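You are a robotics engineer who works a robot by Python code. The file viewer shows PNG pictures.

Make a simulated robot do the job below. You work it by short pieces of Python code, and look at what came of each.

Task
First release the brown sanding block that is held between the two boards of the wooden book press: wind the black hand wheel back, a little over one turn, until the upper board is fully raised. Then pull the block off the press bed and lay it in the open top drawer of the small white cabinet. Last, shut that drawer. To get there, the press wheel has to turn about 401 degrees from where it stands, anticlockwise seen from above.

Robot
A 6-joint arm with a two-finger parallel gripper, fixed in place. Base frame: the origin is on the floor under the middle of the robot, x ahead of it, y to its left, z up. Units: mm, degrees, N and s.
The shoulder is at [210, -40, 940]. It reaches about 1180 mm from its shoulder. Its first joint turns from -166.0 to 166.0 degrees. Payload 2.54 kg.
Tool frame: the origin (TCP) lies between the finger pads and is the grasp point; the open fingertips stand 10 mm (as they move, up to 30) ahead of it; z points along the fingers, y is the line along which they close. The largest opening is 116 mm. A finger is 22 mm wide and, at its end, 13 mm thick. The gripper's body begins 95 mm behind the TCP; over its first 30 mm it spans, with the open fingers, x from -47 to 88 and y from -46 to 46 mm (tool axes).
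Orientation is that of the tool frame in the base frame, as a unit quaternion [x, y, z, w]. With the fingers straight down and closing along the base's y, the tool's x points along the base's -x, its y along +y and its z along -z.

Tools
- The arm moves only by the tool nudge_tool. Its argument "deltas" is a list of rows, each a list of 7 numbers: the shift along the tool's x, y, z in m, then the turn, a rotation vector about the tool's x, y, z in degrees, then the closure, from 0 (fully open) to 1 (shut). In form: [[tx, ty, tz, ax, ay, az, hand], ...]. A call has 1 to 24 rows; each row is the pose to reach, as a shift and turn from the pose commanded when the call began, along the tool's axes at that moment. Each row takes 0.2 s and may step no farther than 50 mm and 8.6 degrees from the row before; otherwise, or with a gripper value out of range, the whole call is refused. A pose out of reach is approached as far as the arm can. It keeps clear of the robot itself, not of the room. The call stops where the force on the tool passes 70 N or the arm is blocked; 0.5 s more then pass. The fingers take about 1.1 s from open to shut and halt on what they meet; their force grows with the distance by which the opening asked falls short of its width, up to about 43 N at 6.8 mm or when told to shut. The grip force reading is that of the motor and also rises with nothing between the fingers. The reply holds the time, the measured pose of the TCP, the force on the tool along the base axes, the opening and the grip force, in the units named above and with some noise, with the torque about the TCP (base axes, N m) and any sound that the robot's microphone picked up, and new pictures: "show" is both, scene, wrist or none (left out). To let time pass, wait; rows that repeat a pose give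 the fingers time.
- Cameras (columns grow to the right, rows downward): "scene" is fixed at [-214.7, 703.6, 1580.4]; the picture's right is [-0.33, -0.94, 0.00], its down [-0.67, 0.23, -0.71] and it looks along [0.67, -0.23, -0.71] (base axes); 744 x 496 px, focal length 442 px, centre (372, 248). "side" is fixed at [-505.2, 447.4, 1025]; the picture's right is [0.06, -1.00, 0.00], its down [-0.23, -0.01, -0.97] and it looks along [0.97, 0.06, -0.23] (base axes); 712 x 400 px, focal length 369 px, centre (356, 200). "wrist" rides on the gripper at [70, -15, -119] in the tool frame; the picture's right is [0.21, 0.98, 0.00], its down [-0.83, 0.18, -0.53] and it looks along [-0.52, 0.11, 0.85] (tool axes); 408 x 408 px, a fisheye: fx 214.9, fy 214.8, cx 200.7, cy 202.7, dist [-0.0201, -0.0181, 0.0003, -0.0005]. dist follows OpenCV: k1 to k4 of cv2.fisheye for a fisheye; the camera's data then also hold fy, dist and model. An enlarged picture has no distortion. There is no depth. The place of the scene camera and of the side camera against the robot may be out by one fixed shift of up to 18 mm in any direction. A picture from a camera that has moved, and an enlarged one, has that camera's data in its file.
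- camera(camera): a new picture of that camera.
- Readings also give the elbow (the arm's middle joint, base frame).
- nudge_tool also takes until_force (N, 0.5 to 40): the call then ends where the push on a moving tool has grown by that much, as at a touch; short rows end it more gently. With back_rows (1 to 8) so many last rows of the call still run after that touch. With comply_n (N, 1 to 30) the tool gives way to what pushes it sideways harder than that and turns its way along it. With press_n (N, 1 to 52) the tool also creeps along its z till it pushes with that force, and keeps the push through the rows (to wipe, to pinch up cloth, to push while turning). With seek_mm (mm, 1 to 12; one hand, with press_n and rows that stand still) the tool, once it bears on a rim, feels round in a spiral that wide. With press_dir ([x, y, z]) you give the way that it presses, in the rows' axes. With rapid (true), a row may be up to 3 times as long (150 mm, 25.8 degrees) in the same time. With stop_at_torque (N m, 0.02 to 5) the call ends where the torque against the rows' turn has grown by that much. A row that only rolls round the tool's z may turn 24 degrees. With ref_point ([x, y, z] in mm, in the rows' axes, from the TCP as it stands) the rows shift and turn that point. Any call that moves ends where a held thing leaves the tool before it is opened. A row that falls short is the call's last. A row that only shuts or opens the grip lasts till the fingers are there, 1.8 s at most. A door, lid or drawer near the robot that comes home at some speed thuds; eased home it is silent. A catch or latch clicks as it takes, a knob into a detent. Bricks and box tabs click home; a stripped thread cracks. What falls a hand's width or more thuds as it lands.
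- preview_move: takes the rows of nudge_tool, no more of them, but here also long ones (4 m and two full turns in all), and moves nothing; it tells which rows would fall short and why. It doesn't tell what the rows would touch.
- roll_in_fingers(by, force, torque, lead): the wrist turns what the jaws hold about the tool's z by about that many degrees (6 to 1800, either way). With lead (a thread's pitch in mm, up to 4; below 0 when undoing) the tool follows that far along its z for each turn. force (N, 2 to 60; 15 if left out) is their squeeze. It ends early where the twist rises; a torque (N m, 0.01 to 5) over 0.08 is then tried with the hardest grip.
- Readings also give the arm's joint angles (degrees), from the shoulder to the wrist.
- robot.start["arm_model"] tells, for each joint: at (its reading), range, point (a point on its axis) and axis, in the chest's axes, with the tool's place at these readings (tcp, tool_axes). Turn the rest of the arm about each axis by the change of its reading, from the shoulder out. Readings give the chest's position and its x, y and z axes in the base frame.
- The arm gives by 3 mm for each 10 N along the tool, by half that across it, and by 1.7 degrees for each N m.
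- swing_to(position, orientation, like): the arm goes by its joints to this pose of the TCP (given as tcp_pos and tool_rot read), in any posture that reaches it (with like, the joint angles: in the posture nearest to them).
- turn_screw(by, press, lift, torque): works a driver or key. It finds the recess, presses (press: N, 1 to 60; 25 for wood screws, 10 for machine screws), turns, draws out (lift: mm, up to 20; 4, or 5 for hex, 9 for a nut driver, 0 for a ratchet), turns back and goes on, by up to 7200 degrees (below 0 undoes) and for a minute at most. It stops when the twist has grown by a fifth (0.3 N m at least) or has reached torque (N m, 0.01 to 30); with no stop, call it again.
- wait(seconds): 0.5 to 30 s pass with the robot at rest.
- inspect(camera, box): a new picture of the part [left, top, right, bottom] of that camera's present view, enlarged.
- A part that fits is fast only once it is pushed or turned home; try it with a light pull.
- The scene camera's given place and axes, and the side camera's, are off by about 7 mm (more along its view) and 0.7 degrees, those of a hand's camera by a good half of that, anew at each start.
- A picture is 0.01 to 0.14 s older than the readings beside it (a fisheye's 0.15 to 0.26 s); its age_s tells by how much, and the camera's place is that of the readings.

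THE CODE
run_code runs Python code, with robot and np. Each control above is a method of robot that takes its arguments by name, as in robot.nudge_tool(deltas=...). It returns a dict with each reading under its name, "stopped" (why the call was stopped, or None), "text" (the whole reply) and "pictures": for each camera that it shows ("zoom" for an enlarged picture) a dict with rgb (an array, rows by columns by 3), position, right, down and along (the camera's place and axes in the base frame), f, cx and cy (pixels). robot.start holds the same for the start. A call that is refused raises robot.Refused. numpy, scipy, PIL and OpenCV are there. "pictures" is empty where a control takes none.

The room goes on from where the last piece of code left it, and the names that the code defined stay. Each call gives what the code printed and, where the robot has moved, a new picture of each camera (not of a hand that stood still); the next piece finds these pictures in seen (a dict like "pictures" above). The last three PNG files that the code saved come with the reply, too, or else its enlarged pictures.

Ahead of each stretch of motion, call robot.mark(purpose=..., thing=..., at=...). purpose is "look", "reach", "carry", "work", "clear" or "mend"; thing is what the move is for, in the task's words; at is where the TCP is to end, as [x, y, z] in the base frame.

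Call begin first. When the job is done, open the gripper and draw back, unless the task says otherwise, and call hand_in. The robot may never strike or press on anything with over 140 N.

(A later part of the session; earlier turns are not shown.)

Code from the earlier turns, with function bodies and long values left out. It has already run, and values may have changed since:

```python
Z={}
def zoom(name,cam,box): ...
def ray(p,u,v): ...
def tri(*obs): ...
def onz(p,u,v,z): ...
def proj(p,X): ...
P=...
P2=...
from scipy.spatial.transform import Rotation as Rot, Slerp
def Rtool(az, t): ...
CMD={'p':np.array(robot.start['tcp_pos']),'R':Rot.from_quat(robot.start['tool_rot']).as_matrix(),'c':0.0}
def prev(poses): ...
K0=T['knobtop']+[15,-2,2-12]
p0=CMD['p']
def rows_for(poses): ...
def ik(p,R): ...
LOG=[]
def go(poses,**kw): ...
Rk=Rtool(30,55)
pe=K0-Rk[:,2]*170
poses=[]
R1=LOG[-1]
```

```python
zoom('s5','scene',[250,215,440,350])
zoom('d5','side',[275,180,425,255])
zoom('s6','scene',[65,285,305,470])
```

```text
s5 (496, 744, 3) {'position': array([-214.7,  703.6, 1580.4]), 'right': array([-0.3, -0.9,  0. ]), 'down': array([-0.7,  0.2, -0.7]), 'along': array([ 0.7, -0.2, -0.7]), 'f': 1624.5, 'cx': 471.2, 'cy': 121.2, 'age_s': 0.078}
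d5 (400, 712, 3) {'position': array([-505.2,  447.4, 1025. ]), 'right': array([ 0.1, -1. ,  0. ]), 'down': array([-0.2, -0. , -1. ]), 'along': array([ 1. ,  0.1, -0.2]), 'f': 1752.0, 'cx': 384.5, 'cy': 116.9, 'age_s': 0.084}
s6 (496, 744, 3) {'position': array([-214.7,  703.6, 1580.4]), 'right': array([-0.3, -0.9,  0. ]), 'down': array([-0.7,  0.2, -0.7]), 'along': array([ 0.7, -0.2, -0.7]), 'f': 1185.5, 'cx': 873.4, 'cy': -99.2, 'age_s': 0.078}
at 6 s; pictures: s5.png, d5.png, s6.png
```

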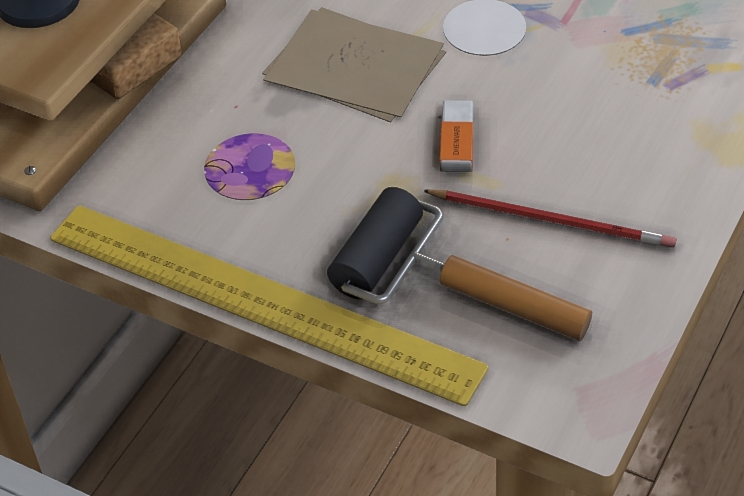

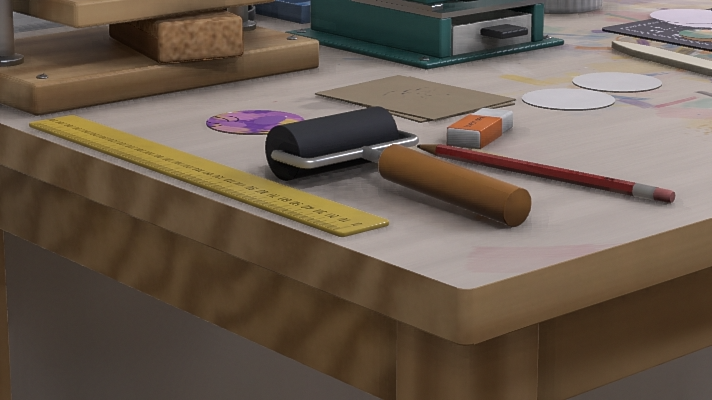

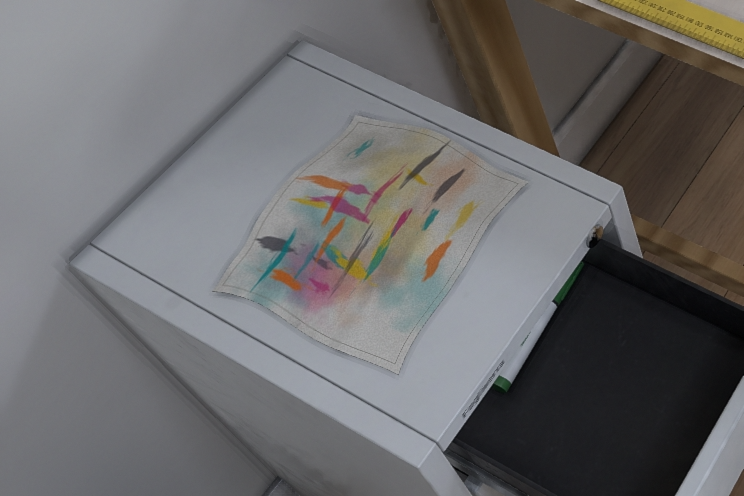

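```python
from scipy.optimize import least_squares
def pose_of(r): return np.array(r['tcp_pos'],float),Rot.from_quat(r['tool_rot']).as_matrix()
POSE={0:pose_of(robot.start),1:(CMD['p']*0+np.array(R1['tcp_pos']),CMD['R'].copy())}
WP={'w1':0,'w2':0,'g3':0,'g6':0,'w3':1,'w4':1,'w5':1,'w6':1}
def camname(n):
    if n in WP: return 'wrist'
    return 'scene' if Z[n]['position'][2]>1500 else 'side'
def corr(n,cp):
    p=dict(Z[n]); c=camname(n)
    i={'scene':0,'side':6,'wrist':12}[c]
    dp=cp[i:i+3]; dr=np.radians(cp[i+3:i+6])
    if c=='wrist':
        R=POSE[WP[n]][1]; dp=R@dp; dr=R@dr
    else: dp=dp+cp[18:21]
    M=Rot.from_rotvec(dr).as_matrix()
    p['position']=np.array(p['position'])+dp
    for k in('right','down','along'): p[k]=M@np.array(p[k])
    return p
OB={k:list(v) for k,v in P.items()}
for k in('shelfFL_top','brk1_bot','brk2_bot'): OB[k]=list(P2[k])
for k in ('blkFL_top','blkFL_bot','blkFR_top','blkFR_bot','drw_topR','drw_topL'): OB.pop(k)
OB['knobtop']+=[('w4',335,229)]
OB['spindletop']+=[('w4',200,192)]
OB['boltL']+=[('w3',89,240)]
OB['screwFL']+=[('w3',164,346)]
OB['screwFR']+=[('w4',397,358)]
OB['boltR']=[('d3',525,169),('w3',349,169)]
OB['disc']=[('s5',250,166),('d5',257,122),('w6',123,80),('w2',97,335)]
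OB['penTip']=[('s5',424,191),('d5',419,147),('w6',201,206),('w2',67,297)]
OB['penEnd']=[('s5',676,242),('d5',672,197),('w6',296,382),('w2',20,228)]
OB['rul1']=[('s5',488,365),('d5',389,222),('w6',111,368),('w2',112,215)]
OB['rul2']=[('s5',467,405),('d5',339,234),('w2',131,207)]
OB['rul3']=[('s5',51,238),('d5',29,123),('w2',161,339)]
OB['tabc']=[('s5',610,478),('d5',467,290),('w2',122,144)]
OB['sand1']=[('s5',391,121),('d5',441,122),('w6',246,127)]
OB['clothFL']=[('s6',398,374),('w5',202,224),('w2',271,231)]
OB['clothFR']=[('s6',528,182),('w5',285,189),('w2',177,281)]
OB['clothBL']=[('s6',212,292),('w5',166,143),('w2',275,301)]
OB['clothBR']=[('s6',356,115),('w5',249,113),('w2',193,339)]
OB['cabFL']+=[('w5',198,255),('w2',286,195)]
OB['greenEnd']+=[('w2',208,223)]
# points on the hand: (pose, function of the hand's shape parameters, observations)
def handpts(h):
    k,a,z0,tip,l1,z1=h[:6]; out=[]
    for j,(L,Rr) in enumerate(((P2['kL3'],P2['kR3']),(P2['kL2'],P2['kR2']),(P2['kL1'],P2['kR1']))):
        out+= [(0,[k,58.1+a,z0-j*l1],L),(0,[k,-58.1-a,z0-j*l1],Rr)]
    out+=[(0,[10.5,-58.1,tip],[('g4',501,337),('g5',550,279),('g6',313,157)]),
          (0,[-10.5,-58.1,tip],[('g4',459,305),('g5',524,288),('g6',311,260)]),
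          (0,[10.5,-58.1,tip-23],[('g4',526,266),('g5',558,199),('g6',262,205)]),
          (0,[-10.5,-58.1,tip-23],[('g4',482,238),('g5',533,213),('g6',263,316)])]
    o=25.9+a
    out+=[(1,[-k,o,z1],[('g7',258,441),('g8',274,312)]),(1,[-k,o,z1-l1],[('g7',267,407),('g8',275,275)]),(1,[-k,o,z1-2*l1],[('g7',273,371),('g8',275,238)]),
          (1,[-k,-o,z1],[('g7',454,376),('g8',396,315)]),(1,[-k,-o,z1-l1],[('g7',467,339),('g8',400,279)]),(1,[-k,-o,z1-2*l1],[('g8',406,242)]),
          (1,[k,o,z1],[('w3',221,316)]),(1,[k,o,z1-l1],[('w3',199,352)])]
    return out
print(POSE[1][1][:,1])
EXTRA=[]
def solveBA(verbose=True):
    global CP,HP,W
    names=list(OB)
    x0=np.concatenate([np.zeros(21),[12,12,-17,10,23.5,0,0,0,0,0]]+[tri(*OB[k])[0] for k in names])
    sig=np.array([4,4,4,.4,.4,.4]*2+[2.5,2.5,2.5,.25,.25,.25]+[8,8,8])
    def f(x,rep=False):
        cp=x[:21];h=x[21:31];X=x[31:].reshape(-1,3)
        C={}
        def cam(n):
            if n not in C: C[n]=corr(n,cp)
            return C[n]
        res=[cp/sig,[(h[3]-10)/1.0],(h[6:]-0)/30]
        for k,Xk in zip(names,X):
            for n,u,v in OB[k]:
                e=proj(cam(n),Xk)-[u,v]; res.append(e/1.5)
                if rep and np.linalg.norm(e)>3: print(k,n,e)
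        for pi,q,obs in handpts(h)+[e(h) for e in EXTRA]:
            p,R=POSE[pi]
            for n,u,v in obs:
                e=proj(cam(n),p+R@np.array(q))-[u,v]; res.append(e/(4 if n in WP else 2.))
                if rep and np.linalg.norm(e)>3: print('hand',pi,np.array(q),n,e)
        return np.concatenate(res)
    s=least_squares(f,x0,loss='soft_l1')
    f(s.x,verbose)
    CP=s.x[:21];HP=s.x[21:31];W=dict(zip(names,s.x[31:].reshape(-1,3)))
    print('cost',s.cost);print(np.round(CP,2).tolist());print(HP)
    cov=np.linalg.inv(s.jac.T@s.jac); print('sd knob',np.sqrt(np.diag(cov))[31:34])
solveBA()
for k in W: print(k,W[k])
```

```text
[ 0.3 -1.   0. ]
spindletop w4 [3.6 1.2]
sand1 s5 [10.9 -2.4]
sand1 d5 [-7.9  0.9]
hand 0 [ 12.3  68.7 -41.2] g4 [ 3.1 -0.1]
hand 0 [ 12.3  68.7 -41.2] g5 [3.3 2.3]
hand 0 [ 12.3 -68.7 -41.2] g4 [-4.1 -0.8]
hand 0 [ 12.3 -68.7 -41.2] g5 [-4.8 -1.7]
hand 0 [ 12.3  68.7 -64.8] g4 [3.2 0.4]
hand 0 [ 12.3  68.7 -64.8] g5 [ 7.9 -0.1]
hand 0 [ 12.3 -68.7 -64.8] g4 [-6.7  1.3]
hand 0 [ 12.3 -68.7 -64.8] g5 [-8.1 -2.1]
hand 0 [ 10.5 -58.1   9.9] g6 [-5.3  0. ]
hand 0 [-10.5 -58.1   9.9] g4 [2.2 2.3]
hand 0 [-10.5 -58.1   9.9] g6 [-5.1 -5.8]
hand 0 [ 10.5 -58.1 -13.1] g4 [-4.2 -0.1]
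hand 1 [-12.3  36.5   0.7] g7 [183.8 -54.3]
hand 1 [-12.3  36.5   0.7] g8 [116.3   5.2]
hand 1 [-12.3  36.5 -22.9] g7 [185.8 -56. ]
hand 1 [-12.3  36.5 -22.9] g8 [118.7   7. ]
hand 1 [-12.3  36.5 -46.5] g7 [191.4 -57.5]
hand 1 [-12.3  36.5 -46.5] g8 [122.1   7.6]
hand 1 [-12.3 -36.5   0.7] g7 [-197.4   73.8]
hand 1 [-12.3 -36.5   0.7] g8 [-122.8    0.3]
hand 1 [-12.3 -36.5 -22.9] g7 [-203.5   75.5]
hand 1 [-12.3 -36.5 -22.9] g8 [-125.2    0.5]
hand 1 [-12.3 -36.5 -46.5] g8 [-129.7    0.6]
hand 1 [12.3 36.5  0.7] w3 [234.8  48.3]
hand 1 [ 12.3  36.5 -22.9] w3 [279.   52.8]
cost 1213.7873057726754
[1.58, -3.57, -2.01, 0.67, -0.27, 0.62, 0.24, 1.05, 4.44, -0.12, 0.48, 0.43, -4.93, -2.73, 0.7, 0.37, 0.02, -0.11, 13.21, -11.54, 5.79]
[ 12.3  10.6 -17.6   9.9  23.6   0.7   0.    0.    0.   -0. ]
sd knob [1.5 1.  2.4]
knobtop [736.5 647.5 988.5]
spindletop [731.2 709.  966.4]
boltL [659.4 779.  935.6]
bedFL_top [592.5 738.  783.5]
bedFL_bot [594.8 739.9 764.2]
bedFR_top [761.5 574.1 782.9]
bedBL_top [699.5 845.6 782.6]
screwFL [613.2 740.4 786.4]
screwBL [698.5 825.8 785.7]
screwFR [762.2 593.6 785.4]
upFL_top [623.7 717.5 832.9]
upFL_bot [623.7 718.6 816.5]
upFR_top [740.2 602.3 831.8]
upBL_top [721.8 816.5 831.9]
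hdlL [156.4 726.1 558.5]
hdlR [234.6 648.8 558. ]
lock [402.  764.7 613.3]
cabFL [250.2 909.8 624.7]
greenEnd [331.6 876.5 529.5]
shelfFL_top [ 623.3  856.7 1230.1]
brk1_bot [ 833.2  901.7 1020.2]
brk2_bot [1233.7  509.  1016.7]
boltR [802.9 639.6 933.5]
disc [589.5 595.9 763.6]
penTip [523.6 488.5 766.8]
penEnd [423.7 346.2 768.4]
rul1 [370.9 495.7 767. ]
rul2 [348.2 518.6 766.9]
rul3 [566.8 737.4 765.8]
tabc [273.9 453.7 764.8]
sand1 [600.3 482.7 762.6]
clothFL [319.7 938.1 626.3]
clothFR [468.9 814.8 624.1]
clothBL [ 451.2 1090.6  620.4]
clothBR [597.2 964.1 627. ]
at 6 s; pictures: none, as the robot has not moved
```

```python
OB.pop('sand1')
def handpts(h):
    k,a,z0,tip,l1,z1,lean0,lean1=h[:8]; out=[]
    for j,(L,Rr) in enumerate(((P2['kL3'],P2['kR3']),(P2['kL2'],P2['kR2']),(P2['kL1'],P2['kR1']))):
        out+= [(0,[k,58.1+a+j*lean0,z0-j*l1],L),(0,[k,-58.1-a-j*lean0,z0-j*l1],Rr)]
    out+=[(0,[10.5,-58.1,tip],[('g4',501,337),('g5',550,279),('g6',313,157)]),
          (0,[-10.5,-58.1,tip],[('g4',459,305),('g5',524,288),('g6',311,260)]),
          (0,[10.5,-58.1,tip-23],[('g4',526,266),('g5',558,199),('g6',262,205)]),
          (0,[-10.5,-58.1,tip-23],[('g4',482,238),('g5',533,213),('g6',263,316)])]
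    o=-(25.9+a+h[8]); e=-lean1
    out+=[(1,[-k,o,z1],[('g7',258,441),('g8',274,312)]),(1,[-k,o+e,z1-l1],[('g7',267,407),('g8',275,275)]),(1,[-k,o+2*e,z1-2*l1],[('g7',273,371),('g8',275,238)]),
          (1,[-k,-o,z1],[('g7',454,376),('g8',396,315)]),(1,[-k,-o-e,z1-l1],[('g7',467,339),('g8',400,279)]),(1,[-k,-o-2*e,z1-2*l1],[('g8',406,242)]),
          (1,[k,o,z1],[('w3',221,316)]),(1,[k,o+e,z1-l1],[('w3',199,352)])]
    return out
solveBA()
for k in W: print(k,W[k])
```

```text
hand 0 [ 10.5 -58.1  10.1] g6 [-3.4 -0.9]
hand 0 [-10.5 -58.1  10.1] g4 [1.7 2.6]
hand 0 [-10.5 -58.1  10.1] g6 [-3.5 -4.4]
hand 0 [ 10.5 -58.1 -12.9] g4 [-4.3  0.4]
hand 1 [ 11.4 -38.8   0.2] w3 [3.8 2.8]
hand 1 [ 11.4 -39.2 -23.6] w3 [4.4 3. ]
cost 31.440260614655223
[3.39, 1.29, 1.4, 0.19, -0.3, 0.15, -1.13, -1.91, -1.02, -0.27, 0.03, 0.16, -6.59, -4.15, 3.67, 0.3, 0.1, -0.11, 9.1, -2.05, 1.36]
[ 11.4  12.2 -17.1  10.1  23.8   0.2   0.8   0.4   0.7   0. ]
sd knob [1.3 0.6 1.8]
knobtop [735.9 648.8 987.3]
spindletop [730.5 710.3 965. ]
boltL [659.4 780.8 933.3]
bedFL_top [592.7 739.3 780.7]
bedFL_bot [595.  741.  761.4]
bedFR_top [759.9 573.9 782.2]
bedBL_top [698.9 846.  780.6]
screwFL [613.6 741.6 783.6]
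screwBL [697.9 826.3 783.7]
screwFR [761.8 593.7 784.1]
upFL_top [623.8 718.9 830.4]
upFL_bot [623.7 719.9 814. ]
upFR_top [739.1 602.6 830.7]
upBL_top [721.  817.1 830.2]
hdlL [156.8 728.9 552.2]
hdlR [234.5 650.8 552.8]
lock [402.7 766.3 608.9]
cabFL [251.2 912.9 619.1]
greenEnd [332.5 878.1 524.7]
shelfFL_top [ 622.4  861.1 1228.3]
brk1_bot [ 830.6  902.3 1019.3]
brk2_bot [1225.5  507.4 1019.8]
boltR [801.9 640.2 932.9]
disc [590.1 596.8 760.7]
penTip [524.2 489.5 763.5]
penEnd [423.9 346.8 764.6]
rul1 [371.2 497.3 762.6]
rul2 [348.8 520.6 762. ]
rul3 [567.4 738.8 762.5]
tabc [274.1 455.5 759.5]
clothFL [320.5 940.5 622. ]
clothFR [469.8 816.  619.9]
clothBL [ 452.  1091.3  617.2]
clothBR [597.9 964.2 623.9]
at 6 s; pictures: none, as the robot has not moved
```

```python
def interp(p1,R1_,c1,n,ease=True,p0=None,R0=None,c0=None):
    p0=CMD['p'] if p0 is None else p0; R0=CMD['R'] if R0 is None else R0; c0=CMD['c'] if c0 is None else c0
    sl=Slerp([0,1],Rot.from_matrix([R0,R1_])); out=[]
    for i in range(1,n+1):
        s=i/n; e=s*s*(3-2*s) if ease else s
        out.append((p0+(np.array(p1)-p0)*e,sl(e).as_matrix(),c0+(c1-c0)*s))
    return out
K=W['knobtop']-[0,0,11]
tgt=K-Rk[:,2]*(17+25)
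robot.mark(purpose='reach',thing='black hand wheel',at=[float(x) for x in K-Rk[:,2]*17])
r=go(interp(tgt,Rk,0.61,8)); R2=r
zoom('w7','wrist',[110,50,290,230])
zoom('g9','scene',[215,115,325,205])
zoom('g10','side',[275,85,365,150])
```

```text
clock: 8.1
tcp_pos: [714.7, 636.1, 1010.8]
tool_rot: [0.921, 0.249, 0.288, -0.08]
ft_force: [0.2, 0.9, -0.2]
ft_torque: [0.0, -0.01, -0.02]
opening: 45.2
grip_force: 0.9
joint angles: [-57.6, 31.8, 0.0, 105.3, -17.6, 59.4, -147.6]
elbow: [335.6, 157.0, 1316.4]
joints allow a turn about the tool's z of: [320.0, -20.0]
chest position: [210.5, 0.9, 938.8]
chest axes: [[1.0, 0.0, -0.0008], [0.0, 1.0, -0.0015], [0.0008, 0.0015, 1.0]]
stopped: None
w7 (408, 408, 3) {'position': array([ 697.1,  645.8, 1149.2]), 'right': array([ 0.6, -0.8,  0.1]), 'down': array([-0.8, -0.7, -0. ]), 'along': array([ 0.1, -0.1, -1. ]), 'f': 356.8, 'cx': 205.7, 'cy': 352.9, 'age_s': 0.235}
g9 (496, 744, 3) {'position': array([-214.7,  703.6, 1580.4]), 'right': array([-0.3, -0.9,  0. ]), 'down': array([-0.7,  0.2, -0.7]), 'along': array([ 0.7, -0.2, -0.7]), 'f': 2436.8, 'cx': 934.1, 'cy': 733.0, 'age_s': 0.109}
g10 (400, 712, 3) {'position': array([-505.2,  447.4, 1025. ]), 'right': array([ 0.1, -1. ,  0. ]), 'down': array([-0.2, -0. , -1. ]), 'along': array([ 1. ,  0.1, -0.2]), 'f': 2271.4, 'cx': 577.5, 'cy': 707.7, 'age_s': 0.115}
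at 8 s; pictures: scene, wrist, side, w7.png, g9.png, g10.png
```

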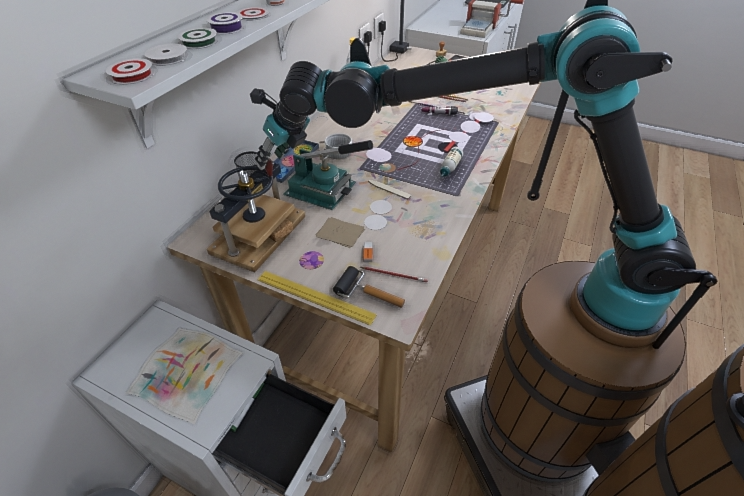

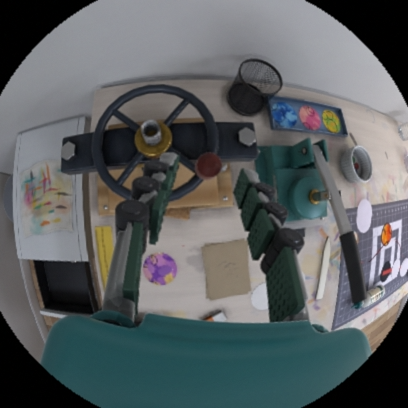

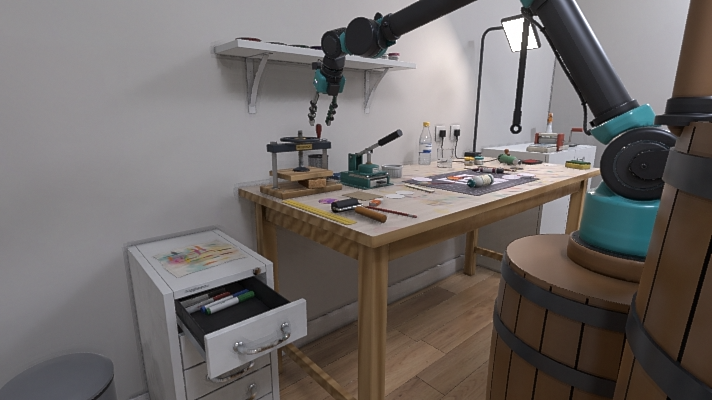

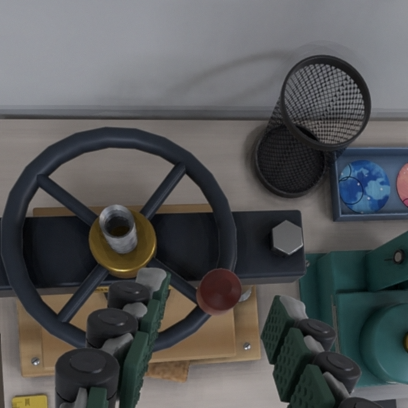

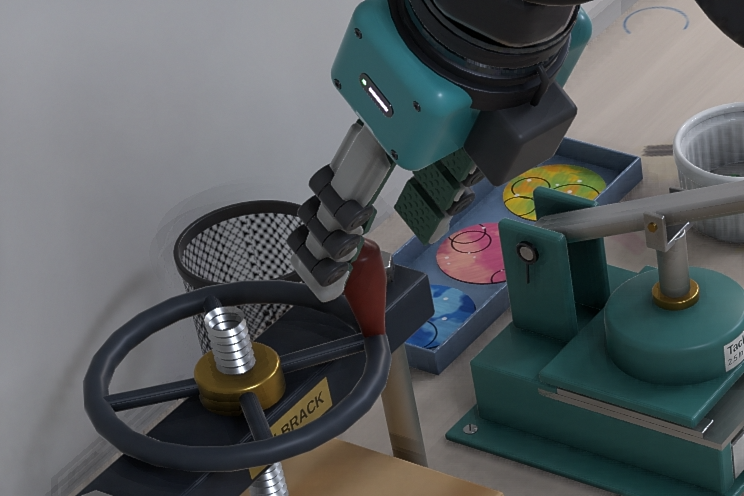

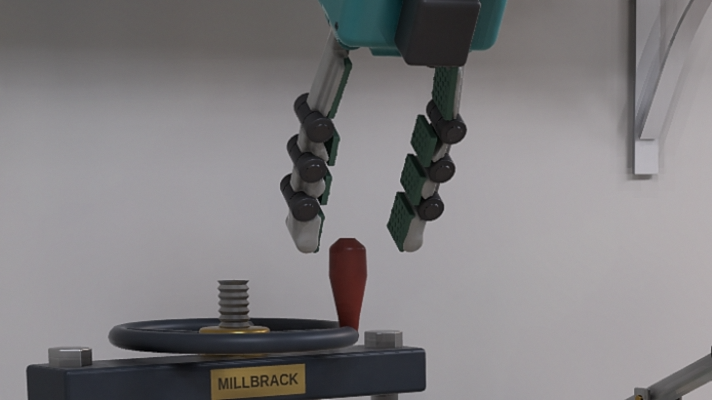

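```python
POSE[2]=(np.array(R2['tcp_pos']),CMD['R'].copy())
print(CMD['p'], Rot.from_matrix(CMD['R'].T@pose_of(R2)[1]).as_rotvec(degrees=True))
zoom('w8','wrist',[130,110,250,230])
zoom('w9','wrist',[55,75,225,245])
for n in('w7','w8','w9'): WP[n]=2
zoom('w10','wrist',[10,190,130,340]); WP['w10']=2
```

```text
[ 715.   636.8 1010.7] [ 0.4 -0.2 -0.1]
w8 (408, 408, 3) {'position': array([ 697.1,  645.8, 1149.2]), 'right': array([ 0.6, -0.8,  0.1]), 'down': array([-0.8, -0.7, -0. ]), 'along': array([ 0.1, -0.1, -1. ]), 'f': 658.0, 'cx': 242.6, 'cy': 319.2, 'age_s': 0.235}
w9 (408, 408, 3) {'position': array([ 697.1,  645.8, 1149.2]), 'right': array([ 0.6, -0.8,  0.1]), 'down': array([-0.8, -0.7, -0. ]), 'along': array([ 0.1, -0.1, -1. ]), 'f': 357.8, 'cx': 360.9, 'cy': 318.6, 'age_s': 0.235}
w10 (408, 408, 3) {'position': array([ 697.1,  645.8, 1149.2]), 'right': array([ 0.6, -0.8,  0.1]), 'down': array([-0.8, -0.7, -0. ]), 'along': array([ 0.1, -0.1, -1. ]), 'f': 182.9, 'cx': 392.0, 'cy': 15.6, 'age_s': 0.235}
at 8 s; pictures: w8.png, w9.png, w10.png
```

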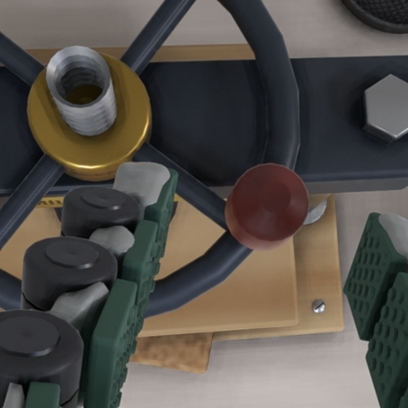

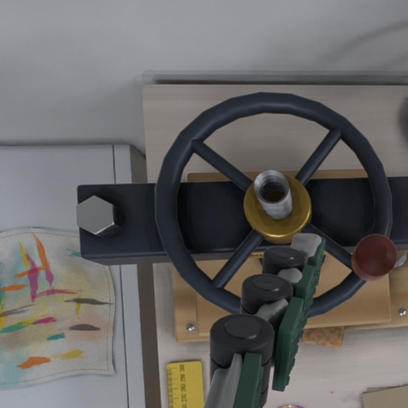

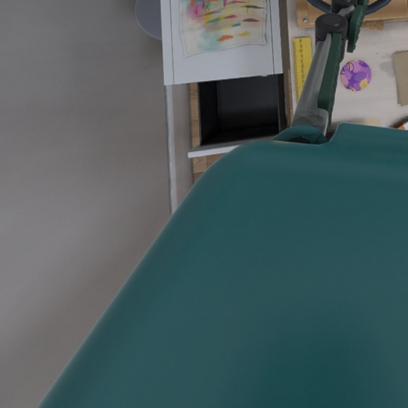

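```python
POSE[1]=pose_of(R1);POSE[2]=pose_of(R2)
OB['knobtop']+=[('w8',270,200),('g10',347,239)]
OB['spindletop']+=[('w8',78,77),('g10',233,281),('g9',223,318)]
OB['boltL']+=[('w9',95,215),('g10',70,349)]
OB['boltR']+=[('w8',392,105),('g10',383,332)]
OB['screwFR']+=[('w8',318,306)]
OB['screwFL']+=[('w9',191,327)]
OB['upFR_top']+=[('w8',297,324)]
OB['bedFR_top']+=[('w8',342,329)]
OB['clothFR']+=[('w9',114,374)]
OB['disc']+=[('w10',356,75)]
OB['cabFL']+=[('w10',174,84)]
_hp=handpts
def handpts(h):
    k,a,z0,tip,l1,z1,lean0,lean1=h[:8]
    o=-(22.6+a+h[8]); e=-lean1; z2=z1+h[9]
    return _hp(h)+[(2,[-k,o,z2],[('g9',332,272),('g10',305,208)]),(2,[-k,o+e,z2-l1],[('g9',344,245),('g10',313,170)]),(2,[-k,o+2*e,z2-2*l1],[('g9',353,215),('g10',320,129)]),
      (2,[-k,-o,z2],[('g10',431,210)]),(2,[-k,-o-e,z2-l1],[('g10',442,172)]),(2,[-k,-o-2*e,z2-2*l1],[('g10',453,132)]),
      (2,[k,o,z2],[('w8',103,199)]),(2,[k,o+e,z2-l1],[('w8',70,256)]),(2,[k,o+2*e,z2-2*l1],[('w8',30,335)])]
solveBA()
for k in W: print(k,W[k])
```

```text
knobtop w4 [-4.9  1.2]
penEnd w6 [-3.2 -0.9]
hand 0 [ 10.8  71.1 -40.8] g5 [-1.6  2.6]
hand 0 [ 10.5 -58.1  10.2] g6 [-9.  -2.6]
hand 0 [-10.5 -58.1  10.2] g4 [2.5 2.9]
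hand 0 [-10.5 -58.1  10.2] g6 [-8.6 -7.6]
hand 0 [ 10.5 -58.1 -12.8] g4 [-3.6  0.9]
hand 0 [ 10.5 -58.1 -12.8] g6 [-6.6 -3.1]
hand 0 [-10.5 -58.1 -12.8] g6 [-5.1 -4.7]
hand 2 [-10.8 -36.8 -44.5] g9 [4.9 1.5]
hand 2 [ 10.8 -35.6   3.4] w8 [5.3 3.3]
hand 2 [ 10.8 -36.2 -20.5] w8 [8.7 0.7]
hand 2 [ 10.8 -36.8 -44.5] w8 [5.4 1.2]
cost 56.60711099222641
[4.18, 1.22, 0.53, 0.22, -0.18, 0.25, -1.55, -2.14, 0.35, -0.3, 0.29, 0.23, -5.77, -1.9, 1.6, 0.52, 0.11, -0.1, 8.35, -3.08, 3.9]
[ 10.8  12.2 -16.9  10.2  23.9   1.9   0.8   0.6   0.8   1.5]
sd knob [0.9 0.5 1.3]
knobtop [736.1 649.5 985.6]
spindletop [731.8 711.4 962.9]
boltL [659.9 781.8 931.6]
bedFL_top [592.7 740.  778.8]
bedFL_bot [595.  741.8 759.5]
bedFR_top [762.8 574.9 778.7]
bedBL_top [699.4 847.3 778.2]
screwFL [614.  742.4 781.5]
screwBL [698.5 827.5 781.3]
screwFR [763.3 594.4 781.2]
upFL_top [624.1 719.7 828.6]
upFL_bot [623.9 720.6 812.1]
upFR_top [740.8 603.5 828. ]
upBL_top [721.7 818.3 827.8]
hdlL [155.  729.1 551.5]
hdlR [233.1 650.9 551.8]
lock [401.7 766.9 607.3]
cabFL [249.8 913.7 618. ]
greenEnd [331.2 879.  522.9]
shelfFL_top [ 623.7  862.  1227.2]
brk1_bot [ 832.6  903.9 1016.9]
brk2_bot [1230.4  508.4 1015.9]
boltR [803.5 641.  930.7]
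disc [589.9 596.9 759.1]
penTip [523.6 489.2 762.4]
penEnd [423.2 346.6 764.1]
rul1 [370.1 497.  762.2]
rul2 [347.8 520.5 761.6]
rul3 [567.2 739.5 760.9]
tabc [272.9 455.4 759.5]
clothFL [319.1 941.2 620.8]
clothFR [467.6 816.8 620.2]
clothBL [ 451.  1092.8  615.1]
clothBR [597.1 965.6 621.9]
at 8 s; pictures: none, as the robot has not moved
```

```python
K=W['knobtop']-[0,0,12]; C=np.array([731.8,711.4,K[2]])
tgt=K-Rk[:,2]*18.5
robot.mark(purpose='reach',thing='black hand wheel',at=[float(x) for x in tgt])
poses=interp(tgt,Rk,0.70,4)
poses+=[(tgt,Rk,1-17/116)]
r=go(poses); R3=r
zoom('w11','wrist',[130,110,270,250])
zoom('g11','side',[275,100,365,165])
zoom('g12','scene',[215,125,325,205])
```

```text
clock: 9.7
tcp_pos: [726.0, 644.4, 989.0]
tool_rot: [0.921, 0.248, 0.292, -0.078]
ft_force: [-1.2, -5.3, -0.2]
ft_torque: [-0.02, 0.07, 0.01]
opening: 20.5
grip_force: 20.5
joint angles: [-57.2, 34.2, 0.0, 107.3, -17.9, 59.1, -147.9]
elbow: [347.0, 171.1, 1307.2]
joints allow a turn about the tool's z of: [320.0, -20.0]
chest position: [210.5, 0.7, 938.8]
chest axes: [[1.0, -0.0001, -0.0008], [0.0001, 1.0, -0.0013], [0.0008, 0.0013, 1.0]]
stopped: None
w11 (408, 408, 3) {'position': array([ 709.8,  651.5, 1126.2]), 'right': array([ 0.6, -0.8,  0.1]), 'down': array([-0.8, -0.6, -0. ]), 'along': array([ 0.1, -0.1, -1. ]), 'f': 559.1, 'cx': 206.1, 'cy': 273.8, 'age_s': 0.239}
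g11 (400, 712, 3) {'position': array([-505.2,  447.4, 1025. ]), 'right': array([ 0.1, -1. ,  0. ]), 'down': array([-0.2, -0. , -1. ]), 'along': array([ 1. ,  0.1, -0.2]), 'f': 2271.4, 'cx': 577.5, 'cy': 615.4, 'age_s': 0.119}
g12 (496, 744, 3) {'position': array([-214.7,  703.6, 1580.4]), 'right': array([-0.3, -0.9,  0. ]), 'down': array([-0.7,  0.2, -0.7]), 'along': array([ 0.7, -0.2, -0.7]), 'f': 2741.4, 'cx': 1004.4, 'cy': 762.6, 'age_s': 0.112}
at 10 s; pictures: scene, wrist, side, w11.png, g11.png, g12.png
```

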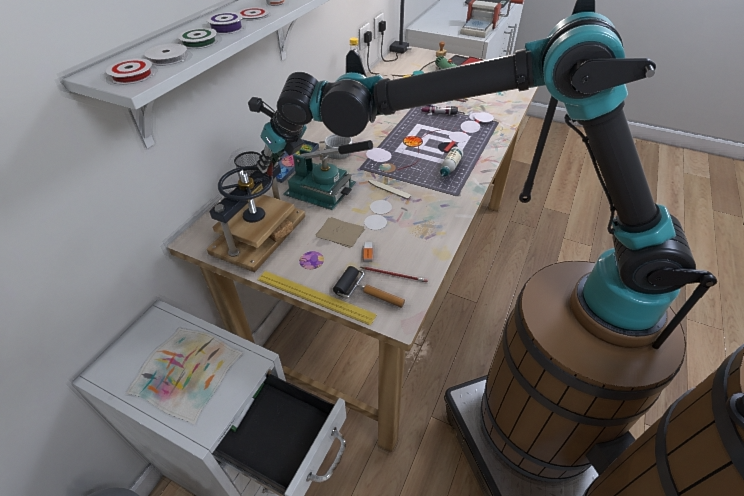

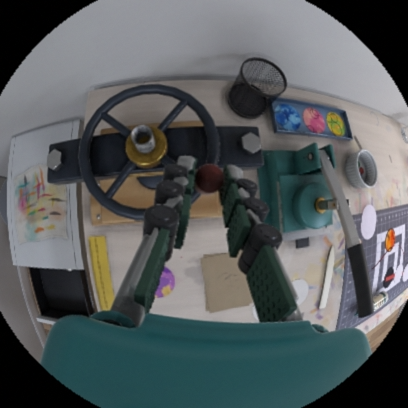

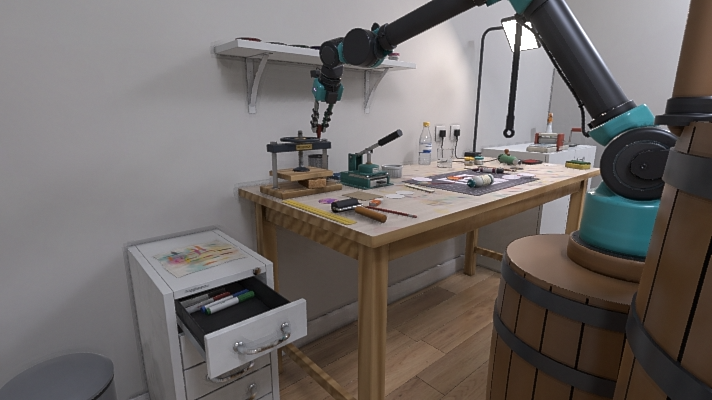

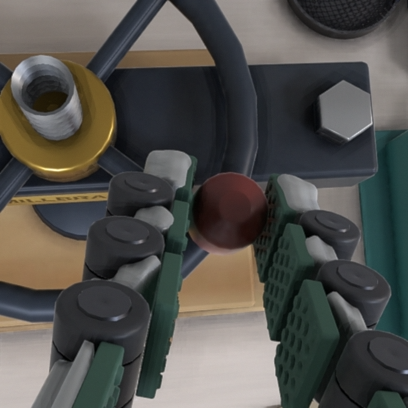

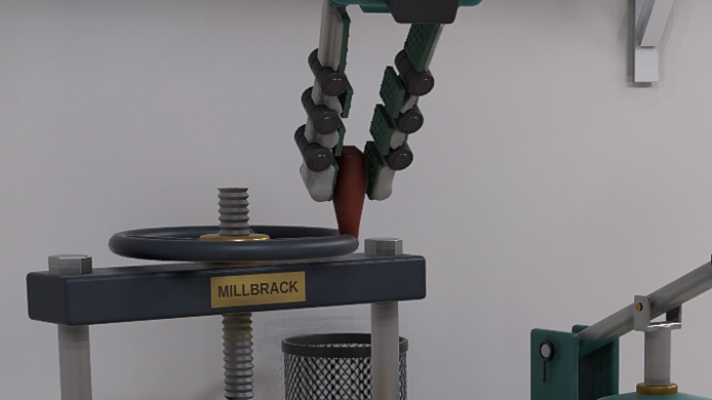

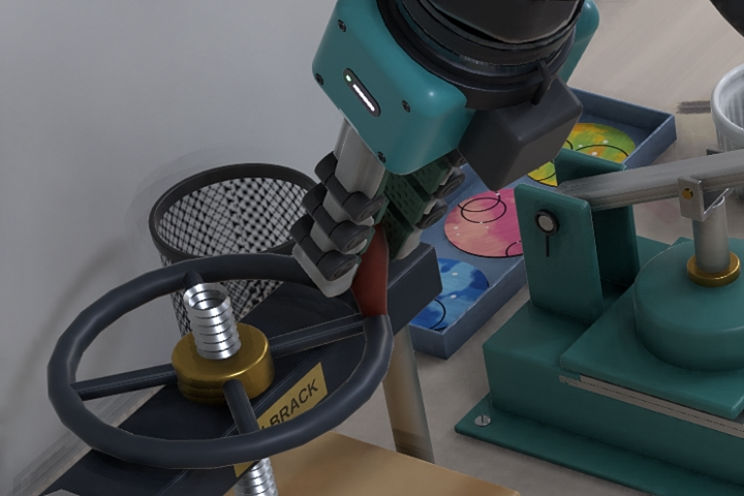

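```python
a0=np.degrees(np.arctan2(K[1]-C[1],K[0]-C[0])); rad=np.hypot(*(K-C)[:2]); print(a0,rad)
OFF=np.array([-0.2,-1.0,0.]); cg=1-17/116
def crank(th,dz=0):
    a=np.radians(a0+th)
    return C+OFF+rad*np.array([np.cos(a),np.sin(a),0])-Rk[:,2]*18.5+[0,0,dz]
def rep(r,th):
    a=np.radians(a0+th); er=np.array([np.cos(a),np.sin(a),0]); et=np.array([-np.sin(a),np.cos(a),0])
    F=np.array(r['ft_force']); d=np.array(r['tcp_pos'])-crank(th)
    print('F radial,tangent,z',np.array([F@er,F@et,F[2]]),' pos err',np.array([d@er,d@et,d[2]]))
ths=[2,6,12,20,29,39,49,59,69,78,85,90]
robot.mark(purpose='work',thing='black hand wheel',at=[float(x) for x in crank(90)])
r=go([(crank(t),Rk,cg) for t in ths]); rep(r,90); R4=r
zoom('w12','wrist',[130,110,270,250])
zoom('g13','side',[255,100,365,205])
zoom('g14','scene',[195,120,325,275])
```

```text
-86.02401518973187 62.047931955266485
clock: 12.7
tcp_pos: [787.8, 707.1, 989.8]
tool_rot: [0.919, 0.248, 0.296, -0.075]
ft_force: [14.1, -2.5, 3.0]
ft_torque: [-0.11, -0.27, 0.06]
opening: 20.5
grip_force: 20.4
joint angles: [-56.2, 46.6, 0.0, 98.0, -17.9, 58.7, -148.9]
elbow: [391.0, 231.4, 1243.2]
joints allow a turn about the tool's z of: [320.0, -20.0]
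chest position: [211.7, 0.8, 938.9]
chest axes: [[1.0, 0.0, -0.0012], [0.0, 1.0, -0.0015], [0.0012, 0.0015, 1.0]]
stopped: None
F radial,tangent,z [13.9 -3.5  3. ]  pos err [ 3.3 -2.5  1. ]
w12 (408, 408, 3) {'position': array([ 770.3,  719.1, 1125.5]), 'right': array([ 0.6, -0.8,  0.1]), 'down': array([-0.8, -0.6, -0. ]), 'along': array([ 0.1, -0.1, -1. ]), 'f': 559.1, 'cx': 206.1, 'cy': 273.8, 'age_s': 0.245}
g13 (400, 712, 3) {'position': array([-505.2,  447.4, 1025. ]), 'right': array([ 0.1, -1. ,  0. ]), 'down': array([-0.2, -0. , -1. ]), 'along': array([ 1. ,  0.1, -0.2]), 'f': 1406.1, 'cx': 531.2, 'cy': 381.0, 'age_s': 0.059}
g14 (496, 744, 3) {'position': array([-214.7,  703.6, 1580.4]), 'right': array([-0.3, -0.9,  0. ]), 'down': array([-0.7,  0.2, -0.7]), 'along': array([ 0.7, -0.2, -0.7]), 'f': 1414.9, 'cx': 730.4, 'cy': 409.6, 'age_s': 0.118}
at 13 s; pictures: scene, wrist, side, w12.png, g13.png, g14.png
```

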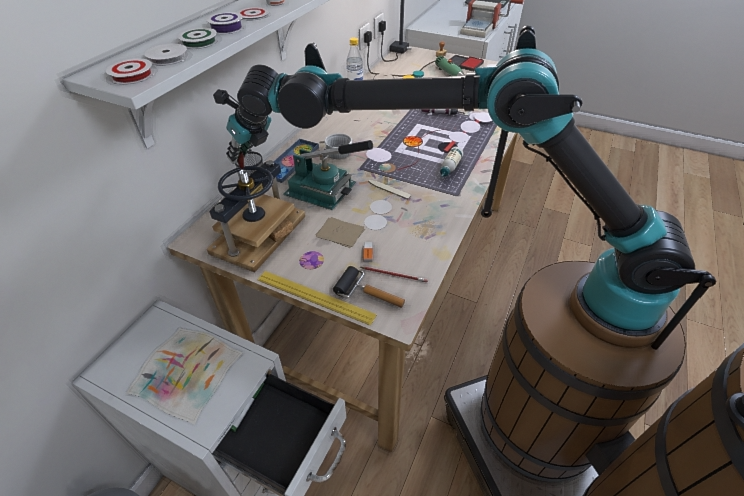

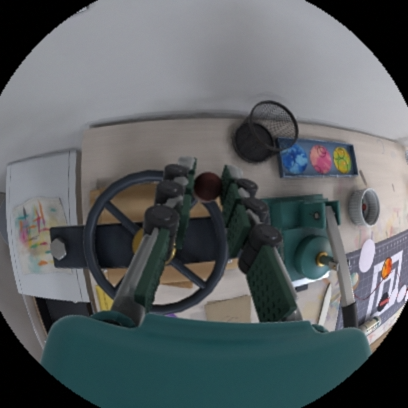

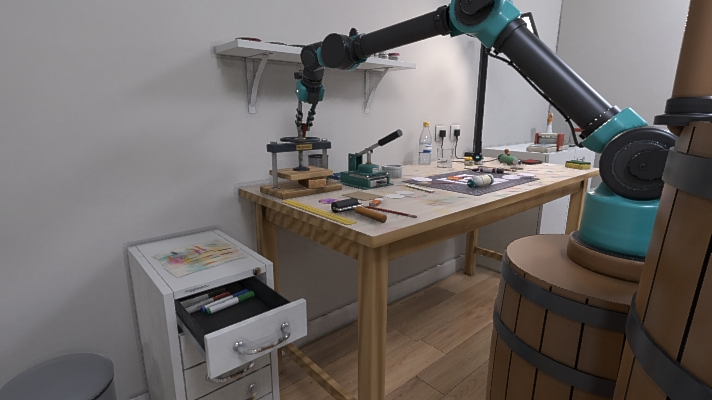

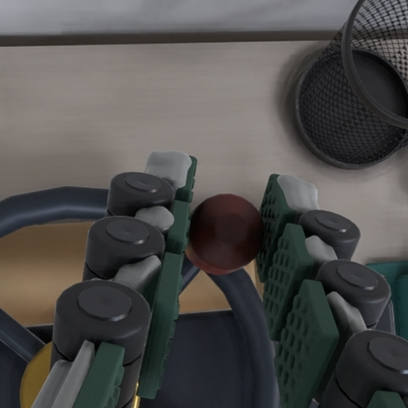

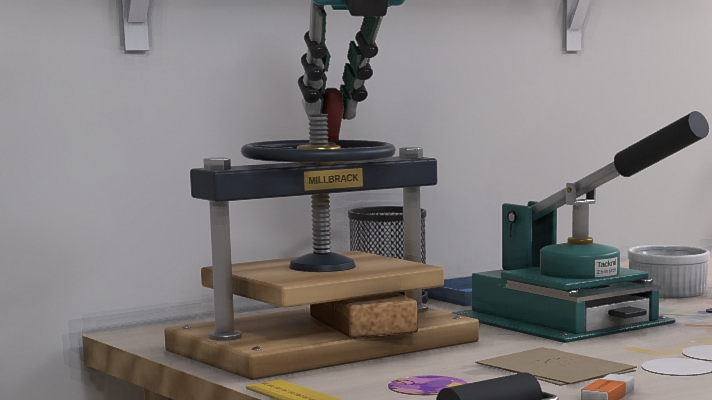

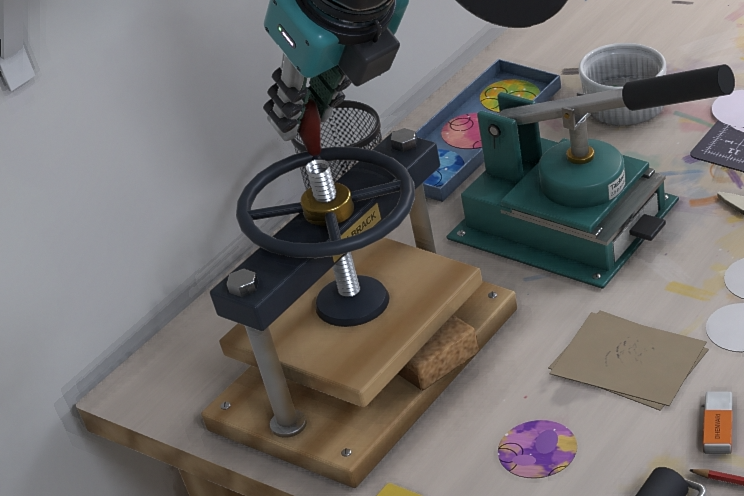

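```python
h30=np.array([np.cos(np.radians(30)),np.sin(np.radians(30)),0])
OFF0=OFF.copy(); OFF1=OFF0+4.2*h30
ths=[93,99,108,119,130,141,152,163,174,185,196,207,218,228,235,240]
poses=[]
for i,t in enumerate(ths):
    OFF=OFF0+(OFF1-OFF0)*min(1,(i+1)/2)
    poses.append((crank(t),Rk,cg))
robot.mark(purpose='work',thing='black hand wheel',at=[float(x) for x in crank(240)])
r=go(poses); rep(r,240); R5=r
zoom('w13','wrist',[130,110,270,250])
zoom('g15','side',[255,100,365,205])
```

```text
clock: 16.3
tcp_pos: [666.9, 737.1, 988.2]
tool_rot: [0.92, 0.251, 0.29, -0.083]
ft_force: [-4.8, 8.2, -0.2]
ft_torque: [0.16, 0.11, 0.37]
opening: 20.9
grip_force: 21.7
joint angles: [-64.5, 41.0, 0.0, 102.3, -21.1, 61.1, -140.6]
elbow: [336.5, 225.8, 1277.2]
joints allow a turn about the tool's z of: [310.0, -30.0]
chest position: [209.5, 1.4, 939.7]
chest axes: [[1.0, 0.0002, -0.0006], [-0.0002, 1.0, -0.0024], [0.0006, 0.0024, 1.0]]
stopped: None
F radial,tangent,z [ 7.9 -5.3 -0.2]  pos err [ 4.2 -0.9 -0.6]
w13 (408, 408, 3) {'position': array([ 651.6,  745.6, 1127.3]), 'right': array([ 0.6, -0.8,  0.1]), 'down': array([-0.8, -0.7, -0. ]), 'along': array([ 0.1, -0.1, -1. ]), 'f': 559.1, 'cx': 206.1, 'cy': 273.8, 'age_s': 0.219}
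g15 (400, 712, 3) {'position': array([-505.2,  447.4, 1025. ]), 'right': array([ 0.1, -1. ,  0. ]), 'down': array([-0.2, -0. , -1. ]), 'along': array([ 1. ,  0.1, -0.2]), 'f': 1406.1, 'cx': 531.2, 'cy': 381.0, 'age_s': 0.066}
at 16 s; pictures: scene, wrist, side, w13.png, g15.png
```

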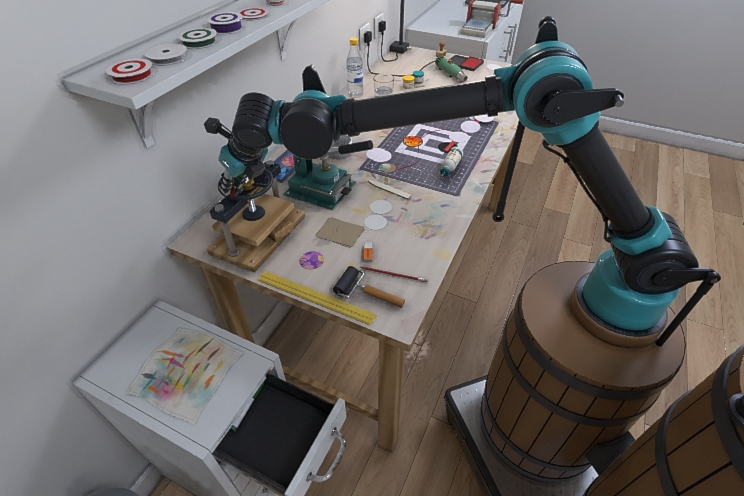

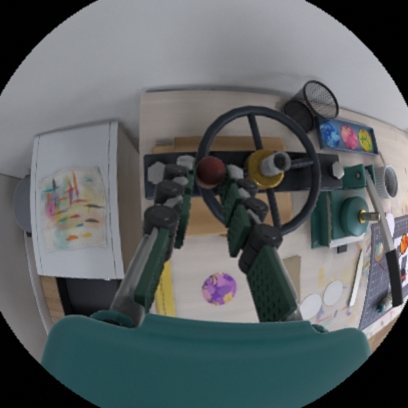

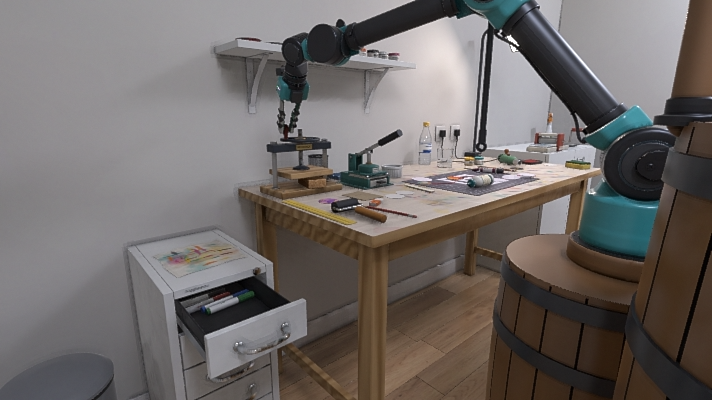

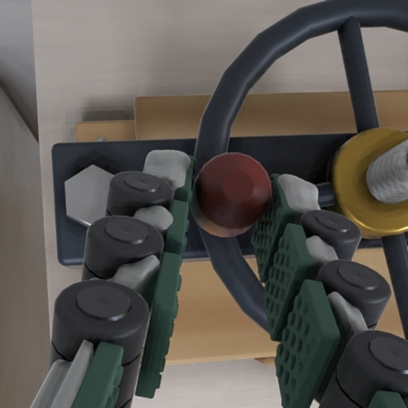

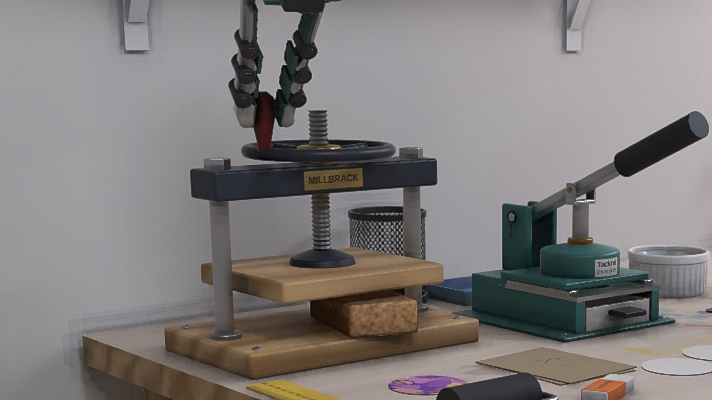

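```python
OFFa=OFF.copy(); OFF2=OFF0-3.5*h30+np.array([-0.5,0.8,0])
ths=[242,247,255,265,276,287,298,309,320,331,342,353,364,374,381,385]
poses=[]
for i,t in enumerate(ths):
    OFF=OFFa+(OFF2-OFFa)*min(1,(i+1)/4)
    poses.append((crank(t),Rk,cg))
robot.mark(purpose='work',thing='black hand wheel',at=[float(x) for x in crank(385)])
r=go(poses); rep(r,385); R6=r
zoom('w14','wrist',[100,90,280,270])
zoom('g16','side',[255,100,365,205])
```

```text
clock: 19.9
tcp_pos: [746.8, 649.1, 990.2]
tool_rot: [0.921, 0.248, 0.29, -0.077]
ft_force: [-2.3, -3.5, 2.7]
ft_torque: [-0.13, 0.04, 0.13]
opening: 20.6
grip_force: 19.9
joint angles: [-56.1, 36.3, 0.0, 105.5, -17.0, 59.1, -149.3]
elbow: [356.6, 179.2, 1302.5]
joints allow a turn about the tool's z of: [320.0, -20.0]
chest position: [211.5, 0.7, 939.7]
chest axes: [[1.0, -0.0001, -0.0007], [0.0001, 1.0, -0.0012], [0.0007, 0.0012, 1.0]]
stopped: None
F radial,tangent,z [ 1.9 -3.7  2.7]  pos err [-0.4 -2.2  1.4]
w14 (408, 408, 3) {'position': array([ 730.1,  658.3, 1128.3]), 'right': array([ 0.6, -0.8,  0.1]), 'down': array([-0.8, -0.7, -0. ]), 'along': array([ 0.1, -0.1, -1. ]), 'f': 402.5, 'cx': 232.1, 'cy': 262.4, 'age_s': 0.243}
g16 (400, 712, 3) {'position': array([-505.2,  447.4, 1025. ]), 'right': array([ 0.1, -1. ,  0. ]), 'down': array([-0.2, -0. , -1. ]), 'along': array([ 1. ,  0.1, -0.2]), 'f': 1406.1, 'cx': 531.2, 'cy': 381.0, 'age_s': 0.09}
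at 20 s; pictures: scene, wrist, side, w14.png, g16.png
```

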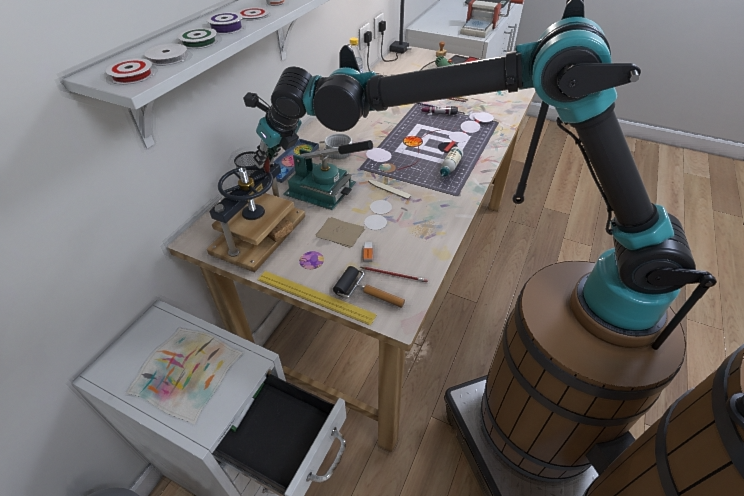

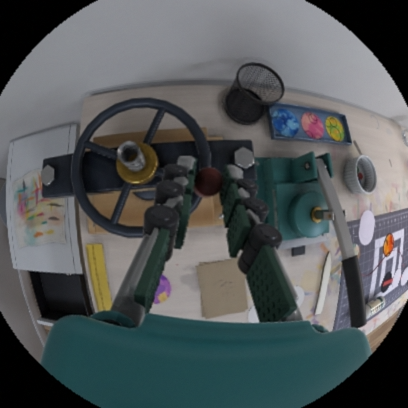

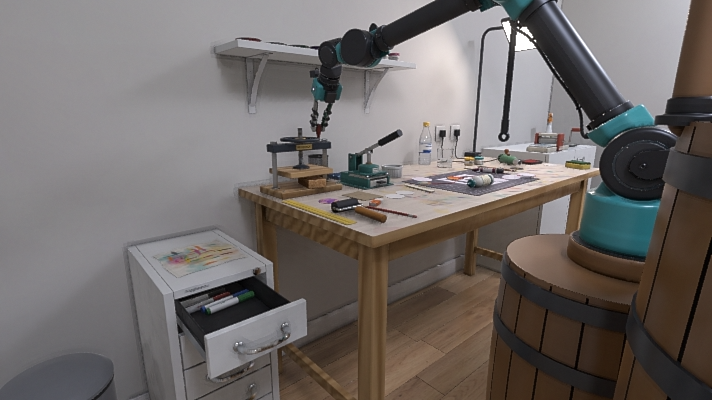

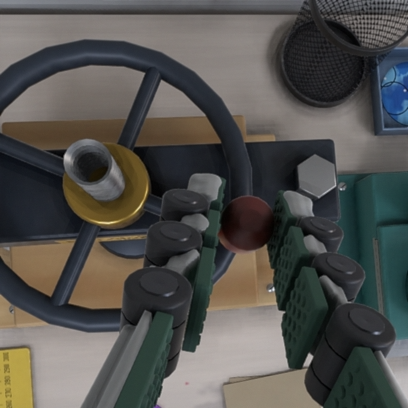

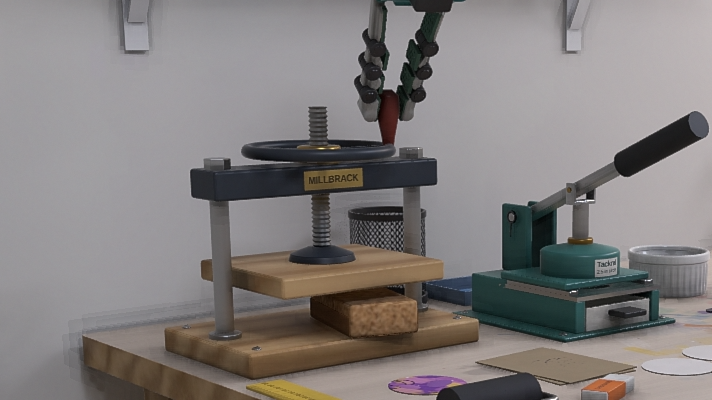

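```python
POSE[6]=pose_of(R6); WP['w14']=6
def ang(n,a,b,z=935):
    p=corr(n,CP); A=onz(p,*a,z);B=onz(p,*b,z); d=A-B; return np.degrees(np.arctan2(d[1],d[0])),(A+B)/2
print('start',ang('w7',(183,166),(62,320)),'now',ang('w14',(153,73),(58,302)))
ths=list(range(388,421,3))
robot.mark(purpose='work',thing='black hand wheel',at=[float(x) for x in crank(408)])
r=go([(crank(t),Rk,cg) for t in ths],until_force=9); R7=r
d=np.array(r['tcp_pos'])+Rk[:,2]*18.5-C-OFF; th=(np.degrees(np.arctan2(d[1],d[0]))-a0)%360+360; print(th); rep(r,th)
zoom('w15','wrist',[100,90,280,270]); POSE[7]=pose_of(R7); WP['w15']=7
zoom('g17','side',[255,100,365,205])
```

```text
start (np.float64(4.690276901596967), array([732.2, 711.1, 935. ])) now (np.float64(19.683142904121485), array([734.4, 712.6, 935. ]))
clock: 22.2
tcp_pos: [768.4, 662.2, 989.9]
tool_rot: [0.921, 0.246, 0.293, -0.071]
ft_force: [5.1, -1.0, 3.3]
ft_torque: [-0.04, -0.17, -0.16]
opening: 20.6
grip_force: 19.1
joint angles: [-55.6, 39.5, 0.0, 103.3, -17.8, 59.1, -149.2]
elbow: [370.9, 193.4, 1286.8]
joints allow a turn about the tool's z of: [320.0, -20.0]
chest position: [211.7, 1.0, 939.6]
chest axes: [[1.0, 0.0001, -0.0009], [-0.0001, 1.0, -0.0014], [0.0009, 0.0014, 1.0]]
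stopped in row 9: the force on the tool changed by as much as was asked; the commanded pose now lies on the row's line, as far along as the tool got
stopped: stopped in row 9: the force on the tool changed by as much as was asked; the commanded pose now lies on the row's line, as far along as the tool got
405.7591146016296
F radial,tangent,z [4.5 2.5 3.3]  pos err [2.8 0.  1.1]
w15 (408, 408, 3) {'position': array([ 751.2,  671.6, 1126.5]), 'right': array([ 0.6, -0.8,  0.1]), 'down': array([-0.8, -0.6, -0. ]), 'along': array([ 0.1, -0.1, -1. ]), 'f': 402.5, 'cx': 232.1, 'cy': 262.4, 'age_s': 0.235}
g17 (400, 712, 3) {'position': array([-505.2,  447.4, 1025. ]), 'right': array([ 0.1, -1. ,  0. ]), 'down': array([-0.2, -0. , -1. ]), 'along': array([ 1. ,  0.1, -0.2]), 'f': 1406.1, 'cx': 531.2, 'cy': 381.0, 'age_s': 0.082}
at 22 s; pictures: scene, wrist, side, w15.png, g17.png
```

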